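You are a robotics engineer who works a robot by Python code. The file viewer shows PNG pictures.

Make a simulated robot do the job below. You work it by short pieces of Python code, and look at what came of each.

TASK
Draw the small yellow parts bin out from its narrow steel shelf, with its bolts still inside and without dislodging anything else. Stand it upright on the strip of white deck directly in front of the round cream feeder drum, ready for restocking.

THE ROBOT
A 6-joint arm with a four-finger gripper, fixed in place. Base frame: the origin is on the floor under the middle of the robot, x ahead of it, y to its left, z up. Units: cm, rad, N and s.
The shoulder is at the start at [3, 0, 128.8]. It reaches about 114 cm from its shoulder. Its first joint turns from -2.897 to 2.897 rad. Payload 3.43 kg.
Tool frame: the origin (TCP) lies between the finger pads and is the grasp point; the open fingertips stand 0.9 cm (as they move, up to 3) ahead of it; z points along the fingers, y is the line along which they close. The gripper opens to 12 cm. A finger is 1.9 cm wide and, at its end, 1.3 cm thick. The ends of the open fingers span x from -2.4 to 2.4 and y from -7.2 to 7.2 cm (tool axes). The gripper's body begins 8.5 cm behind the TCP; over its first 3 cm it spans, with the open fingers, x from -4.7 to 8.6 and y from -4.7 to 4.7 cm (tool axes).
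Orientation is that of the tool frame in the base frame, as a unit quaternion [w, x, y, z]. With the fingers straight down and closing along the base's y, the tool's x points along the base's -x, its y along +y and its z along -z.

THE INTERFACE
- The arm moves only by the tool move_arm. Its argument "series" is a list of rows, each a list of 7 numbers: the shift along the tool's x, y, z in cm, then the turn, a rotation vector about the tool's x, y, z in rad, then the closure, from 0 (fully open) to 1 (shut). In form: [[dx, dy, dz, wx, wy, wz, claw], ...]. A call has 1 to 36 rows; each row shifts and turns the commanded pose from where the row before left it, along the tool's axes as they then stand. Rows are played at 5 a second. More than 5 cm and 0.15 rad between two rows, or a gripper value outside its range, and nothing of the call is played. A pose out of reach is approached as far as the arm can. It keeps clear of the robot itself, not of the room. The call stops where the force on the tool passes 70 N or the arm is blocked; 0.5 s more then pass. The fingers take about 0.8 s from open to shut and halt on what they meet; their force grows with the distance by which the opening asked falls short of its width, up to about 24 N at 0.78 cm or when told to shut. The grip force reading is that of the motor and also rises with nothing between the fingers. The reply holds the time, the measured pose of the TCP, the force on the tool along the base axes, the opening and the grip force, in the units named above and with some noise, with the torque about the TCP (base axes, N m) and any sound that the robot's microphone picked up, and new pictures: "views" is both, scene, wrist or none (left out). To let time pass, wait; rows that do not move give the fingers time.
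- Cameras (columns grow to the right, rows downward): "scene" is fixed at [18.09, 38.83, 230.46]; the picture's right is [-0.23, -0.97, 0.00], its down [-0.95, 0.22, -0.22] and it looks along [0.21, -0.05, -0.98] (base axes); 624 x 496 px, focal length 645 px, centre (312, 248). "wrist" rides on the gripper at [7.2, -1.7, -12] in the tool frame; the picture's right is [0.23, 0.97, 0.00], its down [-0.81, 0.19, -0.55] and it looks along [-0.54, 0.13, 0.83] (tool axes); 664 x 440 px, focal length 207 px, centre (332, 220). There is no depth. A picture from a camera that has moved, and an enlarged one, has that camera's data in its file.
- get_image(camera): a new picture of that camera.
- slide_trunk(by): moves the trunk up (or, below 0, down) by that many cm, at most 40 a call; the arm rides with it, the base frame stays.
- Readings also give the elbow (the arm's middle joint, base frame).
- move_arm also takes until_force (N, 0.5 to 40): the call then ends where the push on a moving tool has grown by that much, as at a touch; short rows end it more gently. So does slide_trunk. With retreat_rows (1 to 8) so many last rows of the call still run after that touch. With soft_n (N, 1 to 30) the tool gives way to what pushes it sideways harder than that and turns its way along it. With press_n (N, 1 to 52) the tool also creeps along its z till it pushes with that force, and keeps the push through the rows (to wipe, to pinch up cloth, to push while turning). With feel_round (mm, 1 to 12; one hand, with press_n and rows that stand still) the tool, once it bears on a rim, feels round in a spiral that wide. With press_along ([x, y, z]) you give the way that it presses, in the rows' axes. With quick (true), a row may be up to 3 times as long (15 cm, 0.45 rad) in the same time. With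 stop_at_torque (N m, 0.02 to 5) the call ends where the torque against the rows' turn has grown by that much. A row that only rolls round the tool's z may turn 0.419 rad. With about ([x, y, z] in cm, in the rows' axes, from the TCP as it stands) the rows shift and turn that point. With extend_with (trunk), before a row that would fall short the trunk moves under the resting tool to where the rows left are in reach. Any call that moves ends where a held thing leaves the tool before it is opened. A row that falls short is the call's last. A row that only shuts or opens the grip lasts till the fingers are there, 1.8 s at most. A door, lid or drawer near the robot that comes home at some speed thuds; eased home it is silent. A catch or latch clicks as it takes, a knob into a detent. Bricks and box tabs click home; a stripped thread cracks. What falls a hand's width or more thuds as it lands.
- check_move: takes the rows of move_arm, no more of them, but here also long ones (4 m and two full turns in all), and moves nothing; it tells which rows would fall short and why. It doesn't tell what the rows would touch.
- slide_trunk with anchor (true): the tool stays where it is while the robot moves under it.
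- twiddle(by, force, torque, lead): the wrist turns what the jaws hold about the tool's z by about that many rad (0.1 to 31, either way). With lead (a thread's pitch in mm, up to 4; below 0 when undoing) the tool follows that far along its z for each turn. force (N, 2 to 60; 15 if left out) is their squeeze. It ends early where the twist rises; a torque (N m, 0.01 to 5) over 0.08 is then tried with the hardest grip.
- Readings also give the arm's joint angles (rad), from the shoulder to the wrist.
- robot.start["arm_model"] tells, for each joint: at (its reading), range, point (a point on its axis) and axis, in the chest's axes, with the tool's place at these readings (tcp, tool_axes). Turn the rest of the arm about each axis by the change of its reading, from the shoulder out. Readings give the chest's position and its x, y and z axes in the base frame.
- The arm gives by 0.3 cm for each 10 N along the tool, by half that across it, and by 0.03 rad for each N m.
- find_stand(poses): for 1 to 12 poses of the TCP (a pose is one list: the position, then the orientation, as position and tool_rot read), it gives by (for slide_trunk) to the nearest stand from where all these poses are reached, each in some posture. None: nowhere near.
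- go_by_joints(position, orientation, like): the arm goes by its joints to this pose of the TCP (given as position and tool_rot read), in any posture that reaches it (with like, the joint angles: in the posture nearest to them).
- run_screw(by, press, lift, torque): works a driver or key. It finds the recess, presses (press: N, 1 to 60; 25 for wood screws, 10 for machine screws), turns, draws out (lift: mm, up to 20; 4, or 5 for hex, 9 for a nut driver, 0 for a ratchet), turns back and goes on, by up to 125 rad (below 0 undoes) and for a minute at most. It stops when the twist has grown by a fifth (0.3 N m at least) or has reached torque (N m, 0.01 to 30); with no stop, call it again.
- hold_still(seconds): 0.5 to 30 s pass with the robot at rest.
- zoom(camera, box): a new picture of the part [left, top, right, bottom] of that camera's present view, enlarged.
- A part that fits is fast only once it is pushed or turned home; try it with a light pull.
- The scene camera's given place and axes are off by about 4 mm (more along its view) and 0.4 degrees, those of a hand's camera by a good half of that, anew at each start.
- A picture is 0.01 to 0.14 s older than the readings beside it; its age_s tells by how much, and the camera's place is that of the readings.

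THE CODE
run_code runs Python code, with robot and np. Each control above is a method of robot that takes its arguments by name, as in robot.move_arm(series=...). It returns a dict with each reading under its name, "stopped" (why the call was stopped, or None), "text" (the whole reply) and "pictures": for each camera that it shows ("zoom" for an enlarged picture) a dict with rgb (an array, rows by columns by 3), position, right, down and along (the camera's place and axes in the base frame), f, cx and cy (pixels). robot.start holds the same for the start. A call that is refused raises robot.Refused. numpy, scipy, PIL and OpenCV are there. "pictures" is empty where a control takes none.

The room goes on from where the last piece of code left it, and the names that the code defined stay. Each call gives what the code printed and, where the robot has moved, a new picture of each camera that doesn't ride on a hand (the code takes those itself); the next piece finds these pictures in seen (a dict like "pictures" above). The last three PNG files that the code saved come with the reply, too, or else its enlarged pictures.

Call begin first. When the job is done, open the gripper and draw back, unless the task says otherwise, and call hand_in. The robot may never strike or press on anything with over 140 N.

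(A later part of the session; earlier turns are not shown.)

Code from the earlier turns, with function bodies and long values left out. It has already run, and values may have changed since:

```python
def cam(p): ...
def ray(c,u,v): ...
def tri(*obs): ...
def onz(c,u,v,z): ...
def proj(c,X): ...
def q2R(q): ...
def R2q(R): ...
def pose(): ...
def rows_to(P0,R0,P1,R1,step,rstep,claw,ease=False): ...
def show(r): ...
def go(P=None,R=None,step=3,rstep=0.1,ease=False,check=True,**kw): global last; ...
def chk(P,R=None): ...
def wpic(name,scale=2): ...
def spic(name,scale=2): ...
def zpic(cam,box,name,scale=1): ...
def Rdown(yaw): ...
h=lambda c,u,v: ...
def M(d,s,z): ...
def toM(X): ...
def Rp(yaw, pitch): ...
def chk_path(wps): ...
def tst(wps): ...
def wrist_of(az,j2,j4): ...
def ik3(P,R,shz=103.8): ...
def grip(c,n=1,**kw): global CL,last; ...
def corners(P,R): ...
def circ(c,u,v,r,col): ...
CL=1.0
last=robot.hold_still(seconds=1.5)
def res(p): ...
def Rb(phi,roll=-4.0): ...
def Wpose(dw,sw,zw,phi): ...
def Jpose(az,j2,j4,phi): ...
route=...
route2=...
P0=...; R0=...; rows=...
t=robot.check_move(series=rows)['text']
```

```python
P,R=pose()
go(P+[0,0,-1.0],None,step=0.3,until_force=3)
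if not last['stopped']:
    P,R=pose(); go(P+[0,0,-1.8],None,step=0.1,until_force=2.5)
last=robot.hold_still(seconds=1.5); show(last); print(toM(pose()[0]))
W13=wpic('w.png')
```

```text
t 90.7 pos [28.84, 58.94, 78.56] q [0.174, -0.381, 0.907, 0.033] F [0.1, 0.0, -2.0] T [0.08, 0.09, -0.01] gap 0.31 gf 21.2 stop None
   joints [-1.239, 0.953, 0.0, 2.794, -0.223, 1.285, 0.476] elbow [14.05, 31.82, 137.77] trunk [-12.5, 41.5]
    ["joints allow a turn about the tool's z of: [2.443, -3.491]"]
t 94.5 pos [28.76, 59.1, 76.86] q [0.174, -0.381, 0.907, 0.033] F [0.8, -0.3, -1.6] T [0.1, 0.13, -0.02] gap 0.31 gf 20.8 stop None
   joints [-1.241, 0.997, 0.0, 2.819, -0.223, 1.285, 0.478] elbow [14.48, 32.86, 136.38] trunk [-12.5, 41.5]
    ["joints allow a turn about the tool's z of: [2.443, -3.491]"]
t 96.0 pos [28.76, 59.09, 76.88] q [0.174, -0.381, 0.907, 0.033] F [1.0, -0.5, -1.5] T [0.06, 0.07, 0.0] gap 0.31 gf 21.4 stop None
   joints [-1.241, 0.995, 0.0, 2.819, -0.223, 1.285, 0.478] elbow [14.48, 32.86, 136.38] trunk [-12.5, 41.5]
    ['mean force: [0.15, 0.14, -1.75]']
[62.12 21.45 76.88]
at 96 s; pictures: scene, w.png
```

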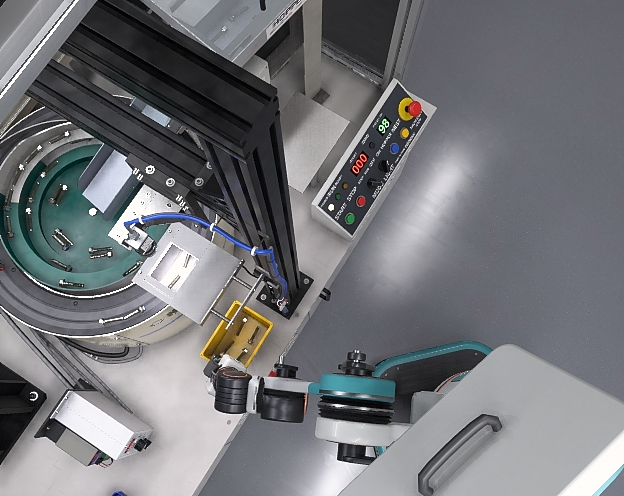

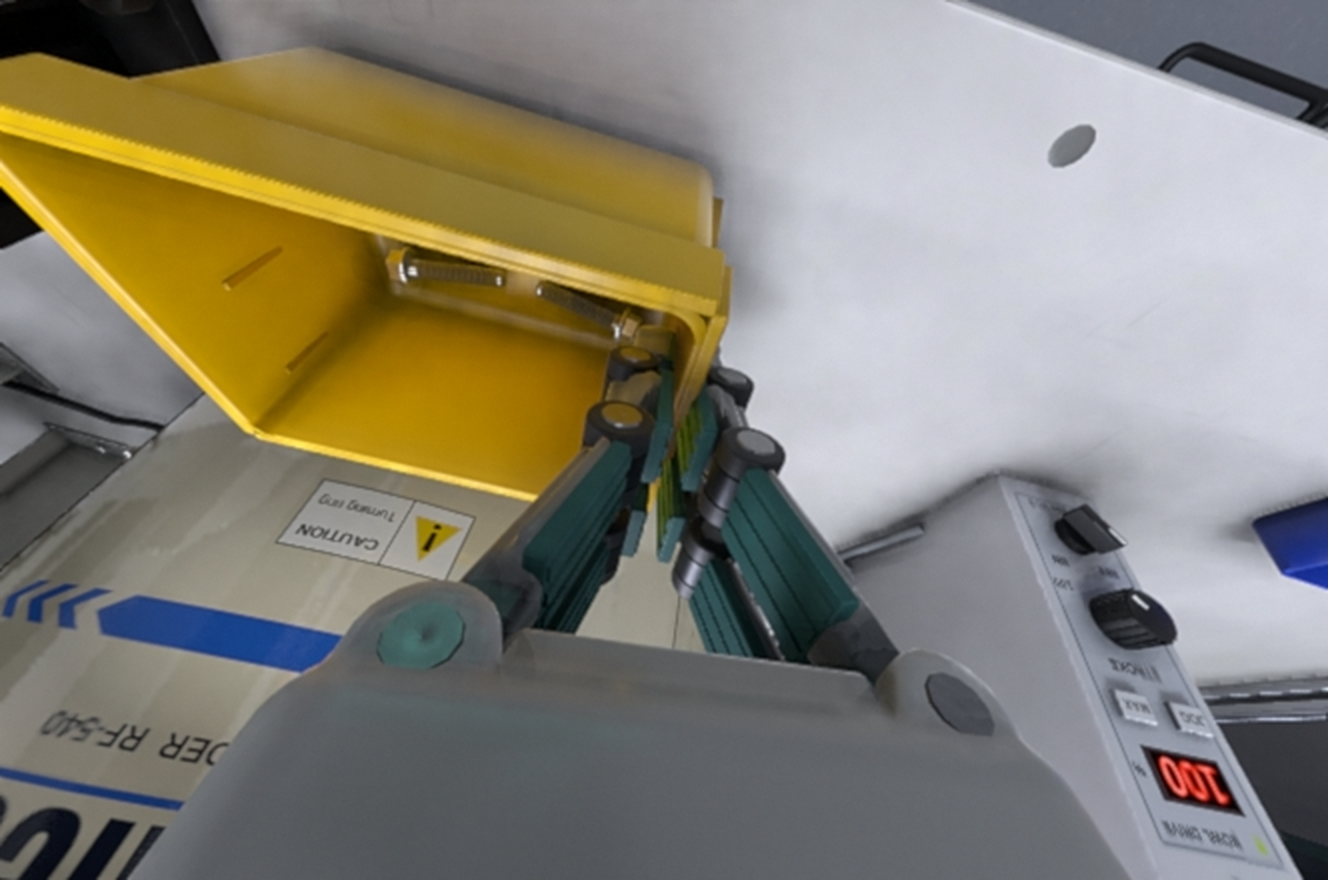

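```python
P,R=pose(); go(P+[0,0,-1.5],None,step=0.1,until_force=2.5)
last=robot.hold_still(seconds=1.5); show(last); print(toM(pose()[0]))
W13=wpic('w.png')
```

```text
t 98.1 pos [28.7, 59.14, 76.28] q [0.173, -0.381, 0.907, 0.033] F [-0.4, -0.3, -1.7] T [0.09, 0.11, 0.0] gap 0.31 gf 21.4 stop stopped in row 8: the force on the tool changed by as much as was asked; the commanded pose now lies on the row's line, as far along as the tool got
   joints [-1.241, 1.011, 0.0, 2.826, -0.222, 1.286, 0.476] elbow [14.64, 33.53, 135.81] trunk [-12.4, 41.6]
    ["joints allow a turn about the tool's z of: [2.443, -3.491]", "stopped in row 8: the force on the tool changed by as much as was asked; the commanded pose now lies on the row's line, as far along as the tool got"]
t 99.6 pos [28.7, 59.14, 76.28] q [0.173, -0.381, 0.907, 0.033] F [-0.4, -0.3, -1.1] T [0.09, 0.14, 0.0] gap 0.31 gf 20.7 stop None
   joints [-1.241, 1.011, 0.0, 2.826, -0.222, 1.286, 0.476] elbow [14.64, 33.53, 135.81] trunk [-12.4, 41.6]
    ['mean force: [0.3, -0.06, -0.73]']
[62.11 21.52 76.28]
at 100 s; pictures: scene, w.png
```

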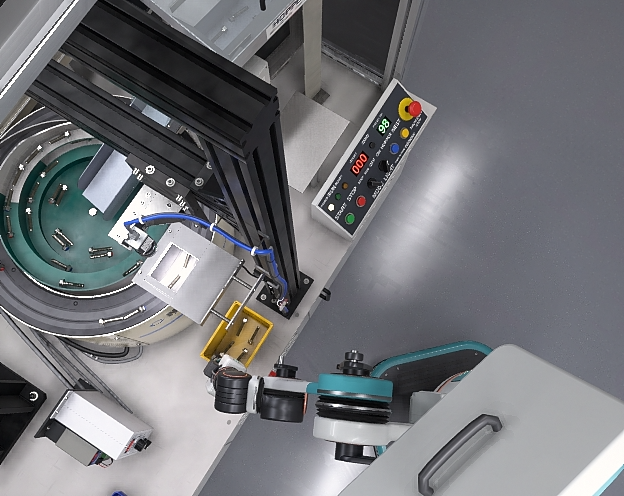

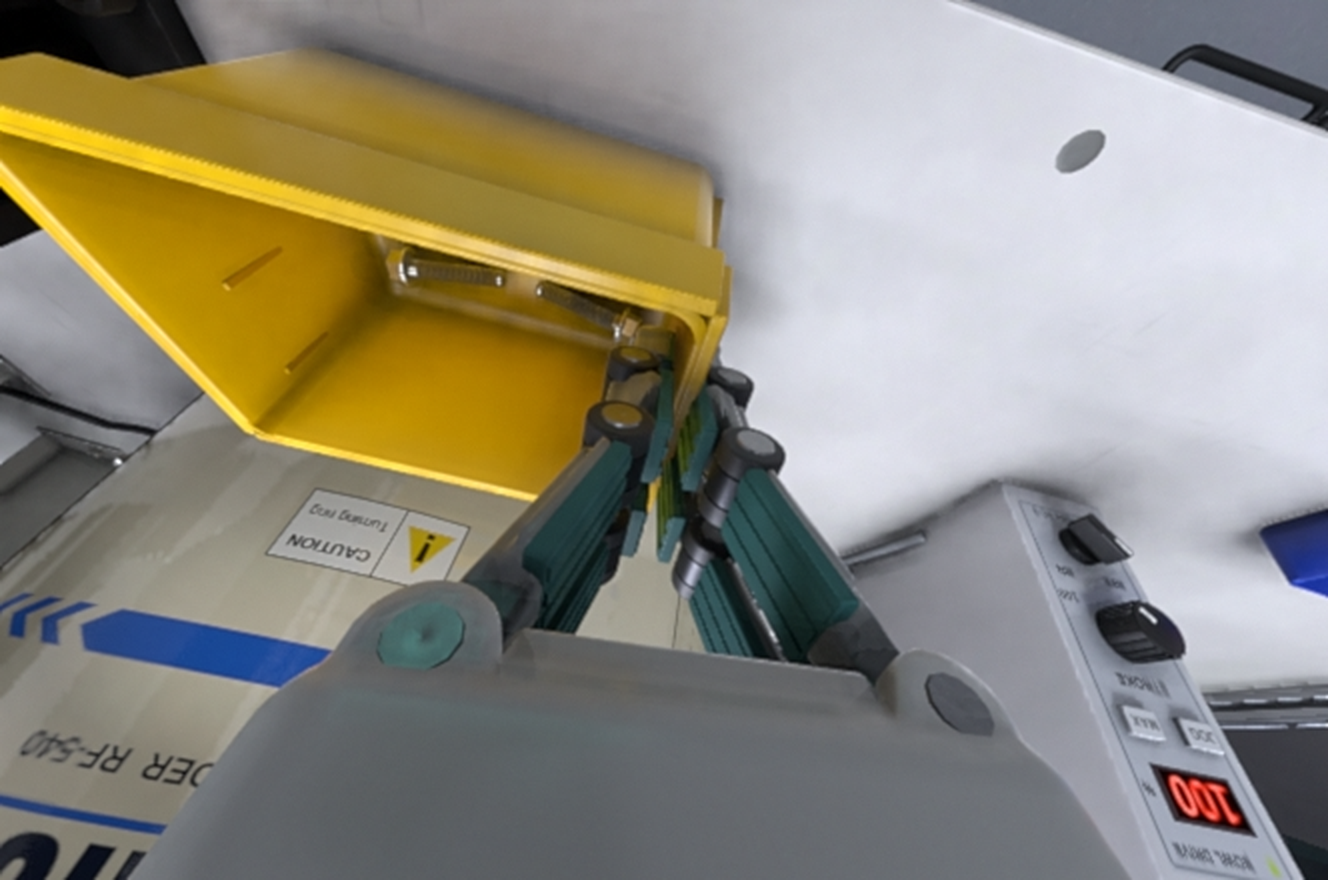

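```python
rows=[[0,0,0,0,0,0,c] for c in (0.97,0.94,0.91,0.87,0.82,0.76,0.7,0.65,0.65,0.65,0.65)]
CL=0.65
last=robot.move_arm(series=rows); show(last)
W14=wpic('w.png')
chk_path([(pose()[0]-8*pose()[1][:,2],pose()[1]),(M(50,26,88),Rp(45,15))])
```

```text
t 102.3 pos [28.74, 59.1, 76.25] q [0.174, -0.381, 0.907, 0.034] F [0.1, 0.0, 0.0] T [0.0, 0.01, 0.04] gap 4.19 gf 0.1 stop None
   joints [-1.239, 1.011, 0.0, 2.826, -0.22, 1.286, 0.475] elbow [14.51, 33.21, 136.0] trunk [-12.4, 41.6]
    ['mean force: [0.01, 0.05, -0.08]', "joints allow a turn about the tool's z of: [2.443, -3.491]"]
2 would fall short: row 2 (row 2: the arm would meet the robot's body; short by 0.3 cm and 0.0 rad; the last pose is in reach with the trunk moved by 5.0 cm; with extend_with the robot looks for a place from which the rows are in reach)
at 102 s; pictures: scene, w.png
```

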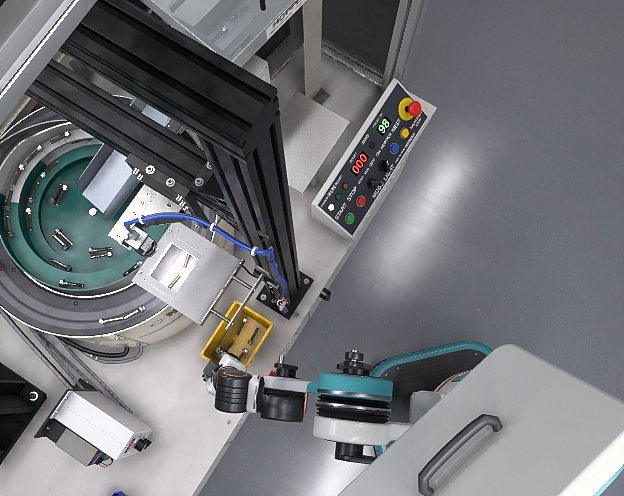

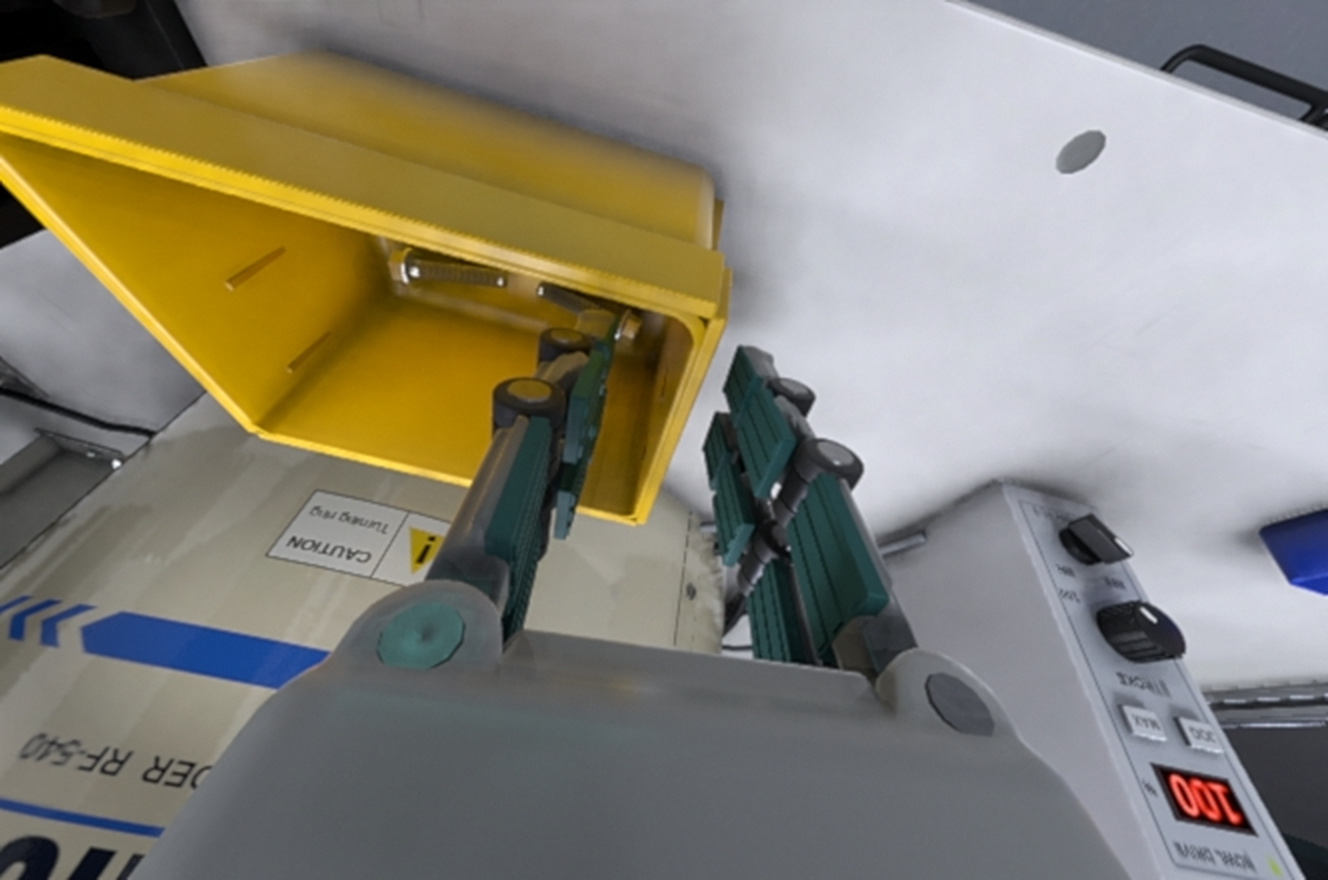

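```python
P,R=pose()
go(P-7.5*R[:,2],None,step=0.8,until_force=4)
if not last['stopped']:
    chk_path([(M(51,27,84),Rp(45,20))])
    go(M(51,27,84),Rp(45,20),step=1.0,until_force=5)
if not last['stopped']:
    last=robot.slide_trunk(by=12); show(last)
    grip(0.0,2)
W15=wpic('w.png')
S15=zpic('scene',[170,270,330,400],'z1.png',2)
S16=spic('s.png')
```

```text
t 105.8 pos [26.72, 57.72, 83.21] q [0.173, -0.381, 0.908, 0.033] F [-1.2, -0.5, -0.9] T [-0.03, -0.02, -0.01] gap 4.19 gf 0.0 stop None
   joints [-1.267, 0.827, 0.0, 2.754, -0.227, 1.293, 0.503] elbow [12.2, 28.98, 141.75] trunk [-12.4, 41.6]
    ["joints allow a turn about the tool's z of: [2.443, -3.491]"]
1 every row is in reach
t 110.3 pos [16.92, 55.05, 84.03] q [0.163, -0.379, 0.909, 0.065] F [0.1, -0.1, -0.9] T [0.02, 0.01, 0.0] gap 4.19 gf 0.0 stop None
   joints [-1.412, 0.756, 0.0, 2.855, -0.215, 1.286, 0.653] elbow [7.54, 28.25, 143.96] trunk [-12.4, 41.6]
    ["joints allow a turn about the tool's z of: [2.269, -3.665]"]
t 112.3 pos [16.97, 55.02, 95.94] q [0.162, -0.379, 0.909, 0.066] F [0.1, 0.0, -0.4] T [0.02, 0.02, 0.01] gap 4.19 gf 0.0 stop None
   joints [-1.412, 0.752, 0.0, 2.852, -0.215, 1.286, 0.653] elbow [7.03, 27.94, 156.24] trunk [-24.4, 29.6]
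t 113.5 pos [16.94, 55.02, 95.89] q [0.158, -0.379, 0.91, 0.066] F [0.4, -0.1, 0.0] T [0.02, 0.0, -0.01] gap 11.97 gf 0.0 stop None
   joints [-1.407, 0.752, 0.0, 2.85, -0.202, 1.286, 0.646] elbow [7.48, 28.16, 155.95] trunk [-24.4, 29.6]
    ['mean force: [-0.1, 0.02, 0.0]', "joints allow a turn about the tool's z of: [2.269, -3.665]"]
at 113 s; pictures: scene, w.png, z1.png, s.png
```

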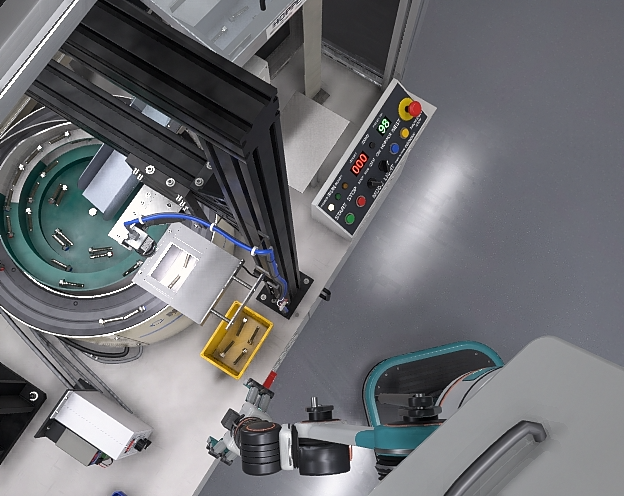

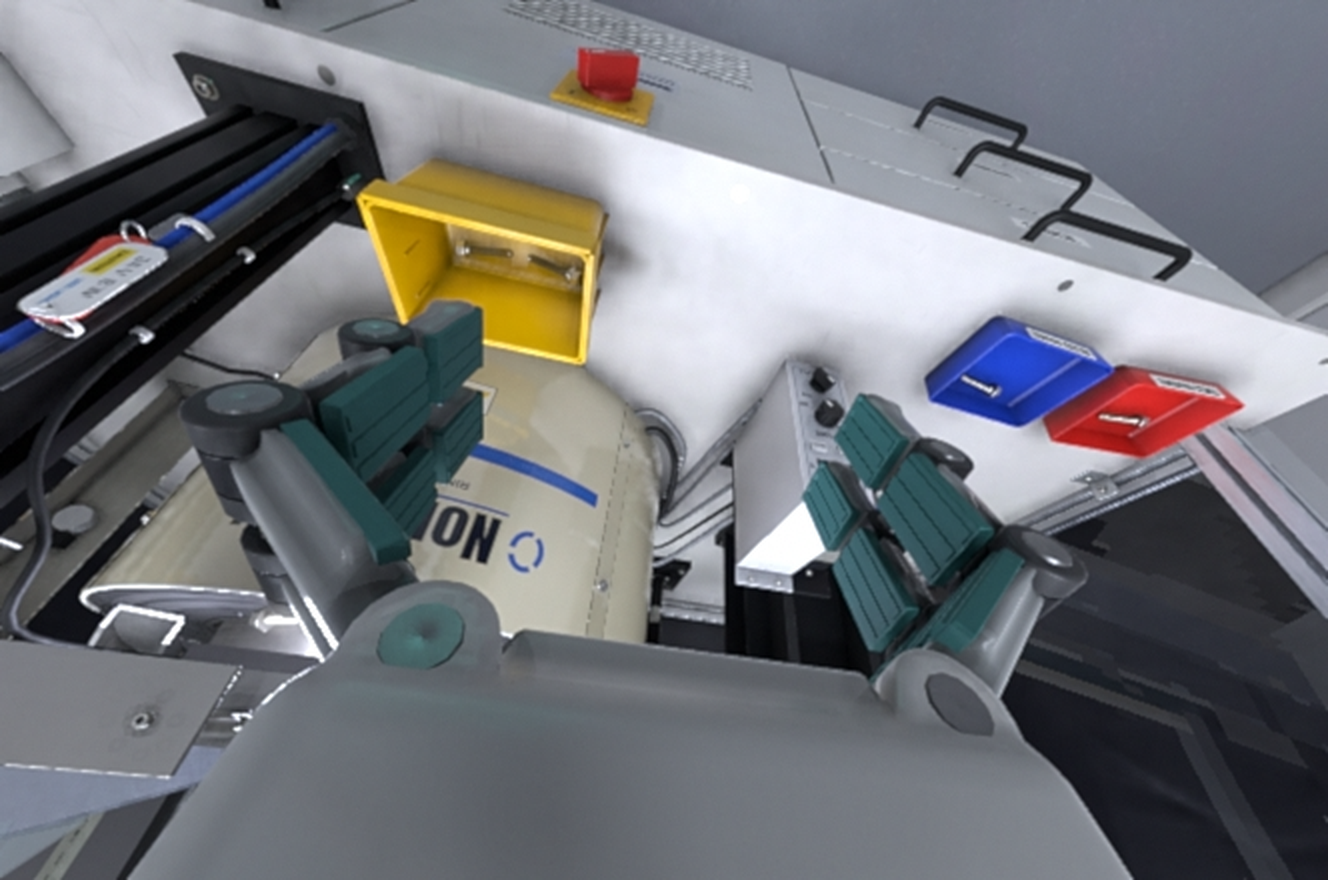

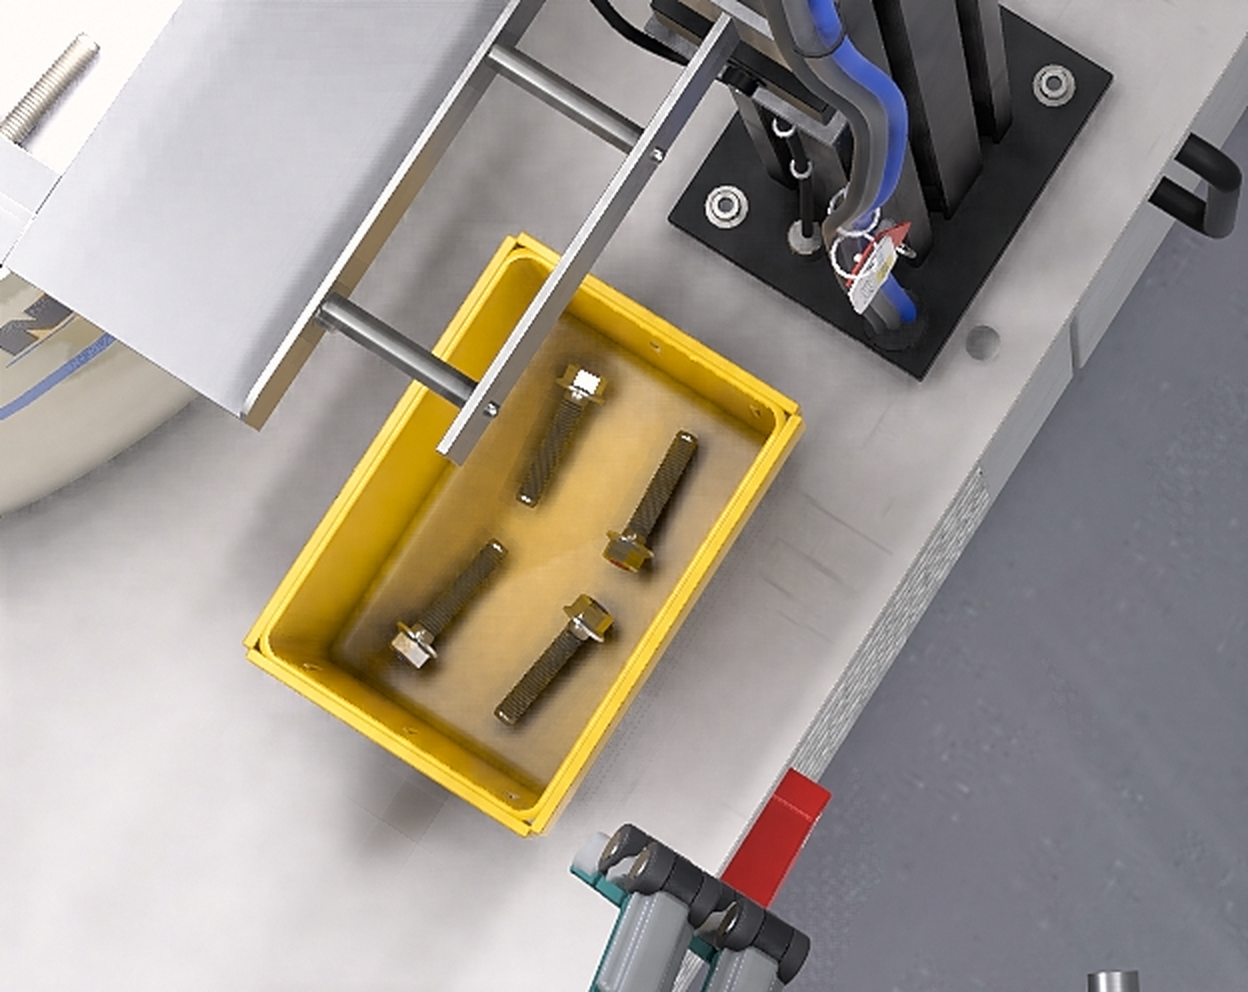

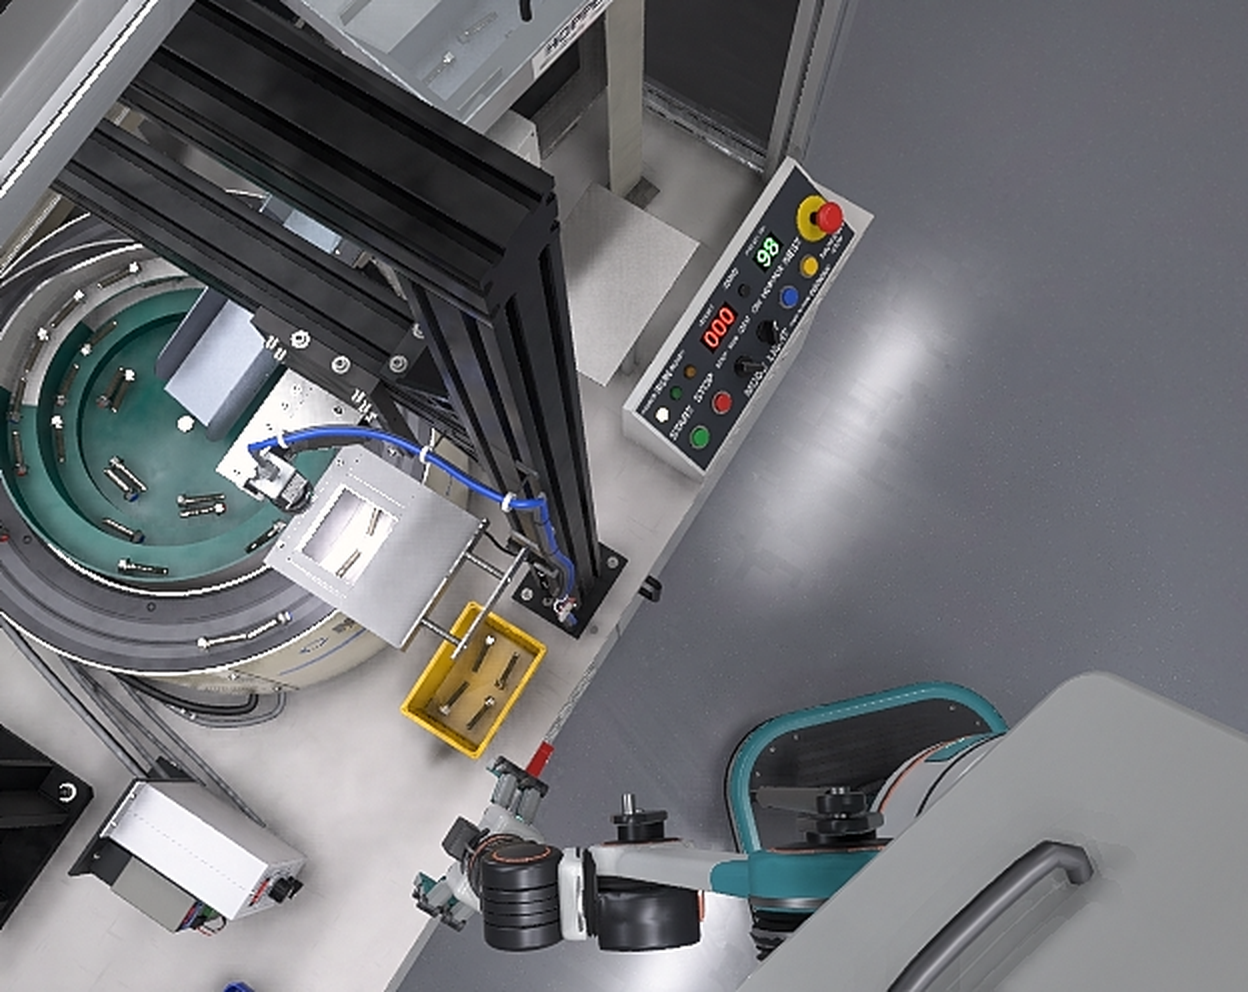

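Request:
hand_in()

```text
Handed in.
```

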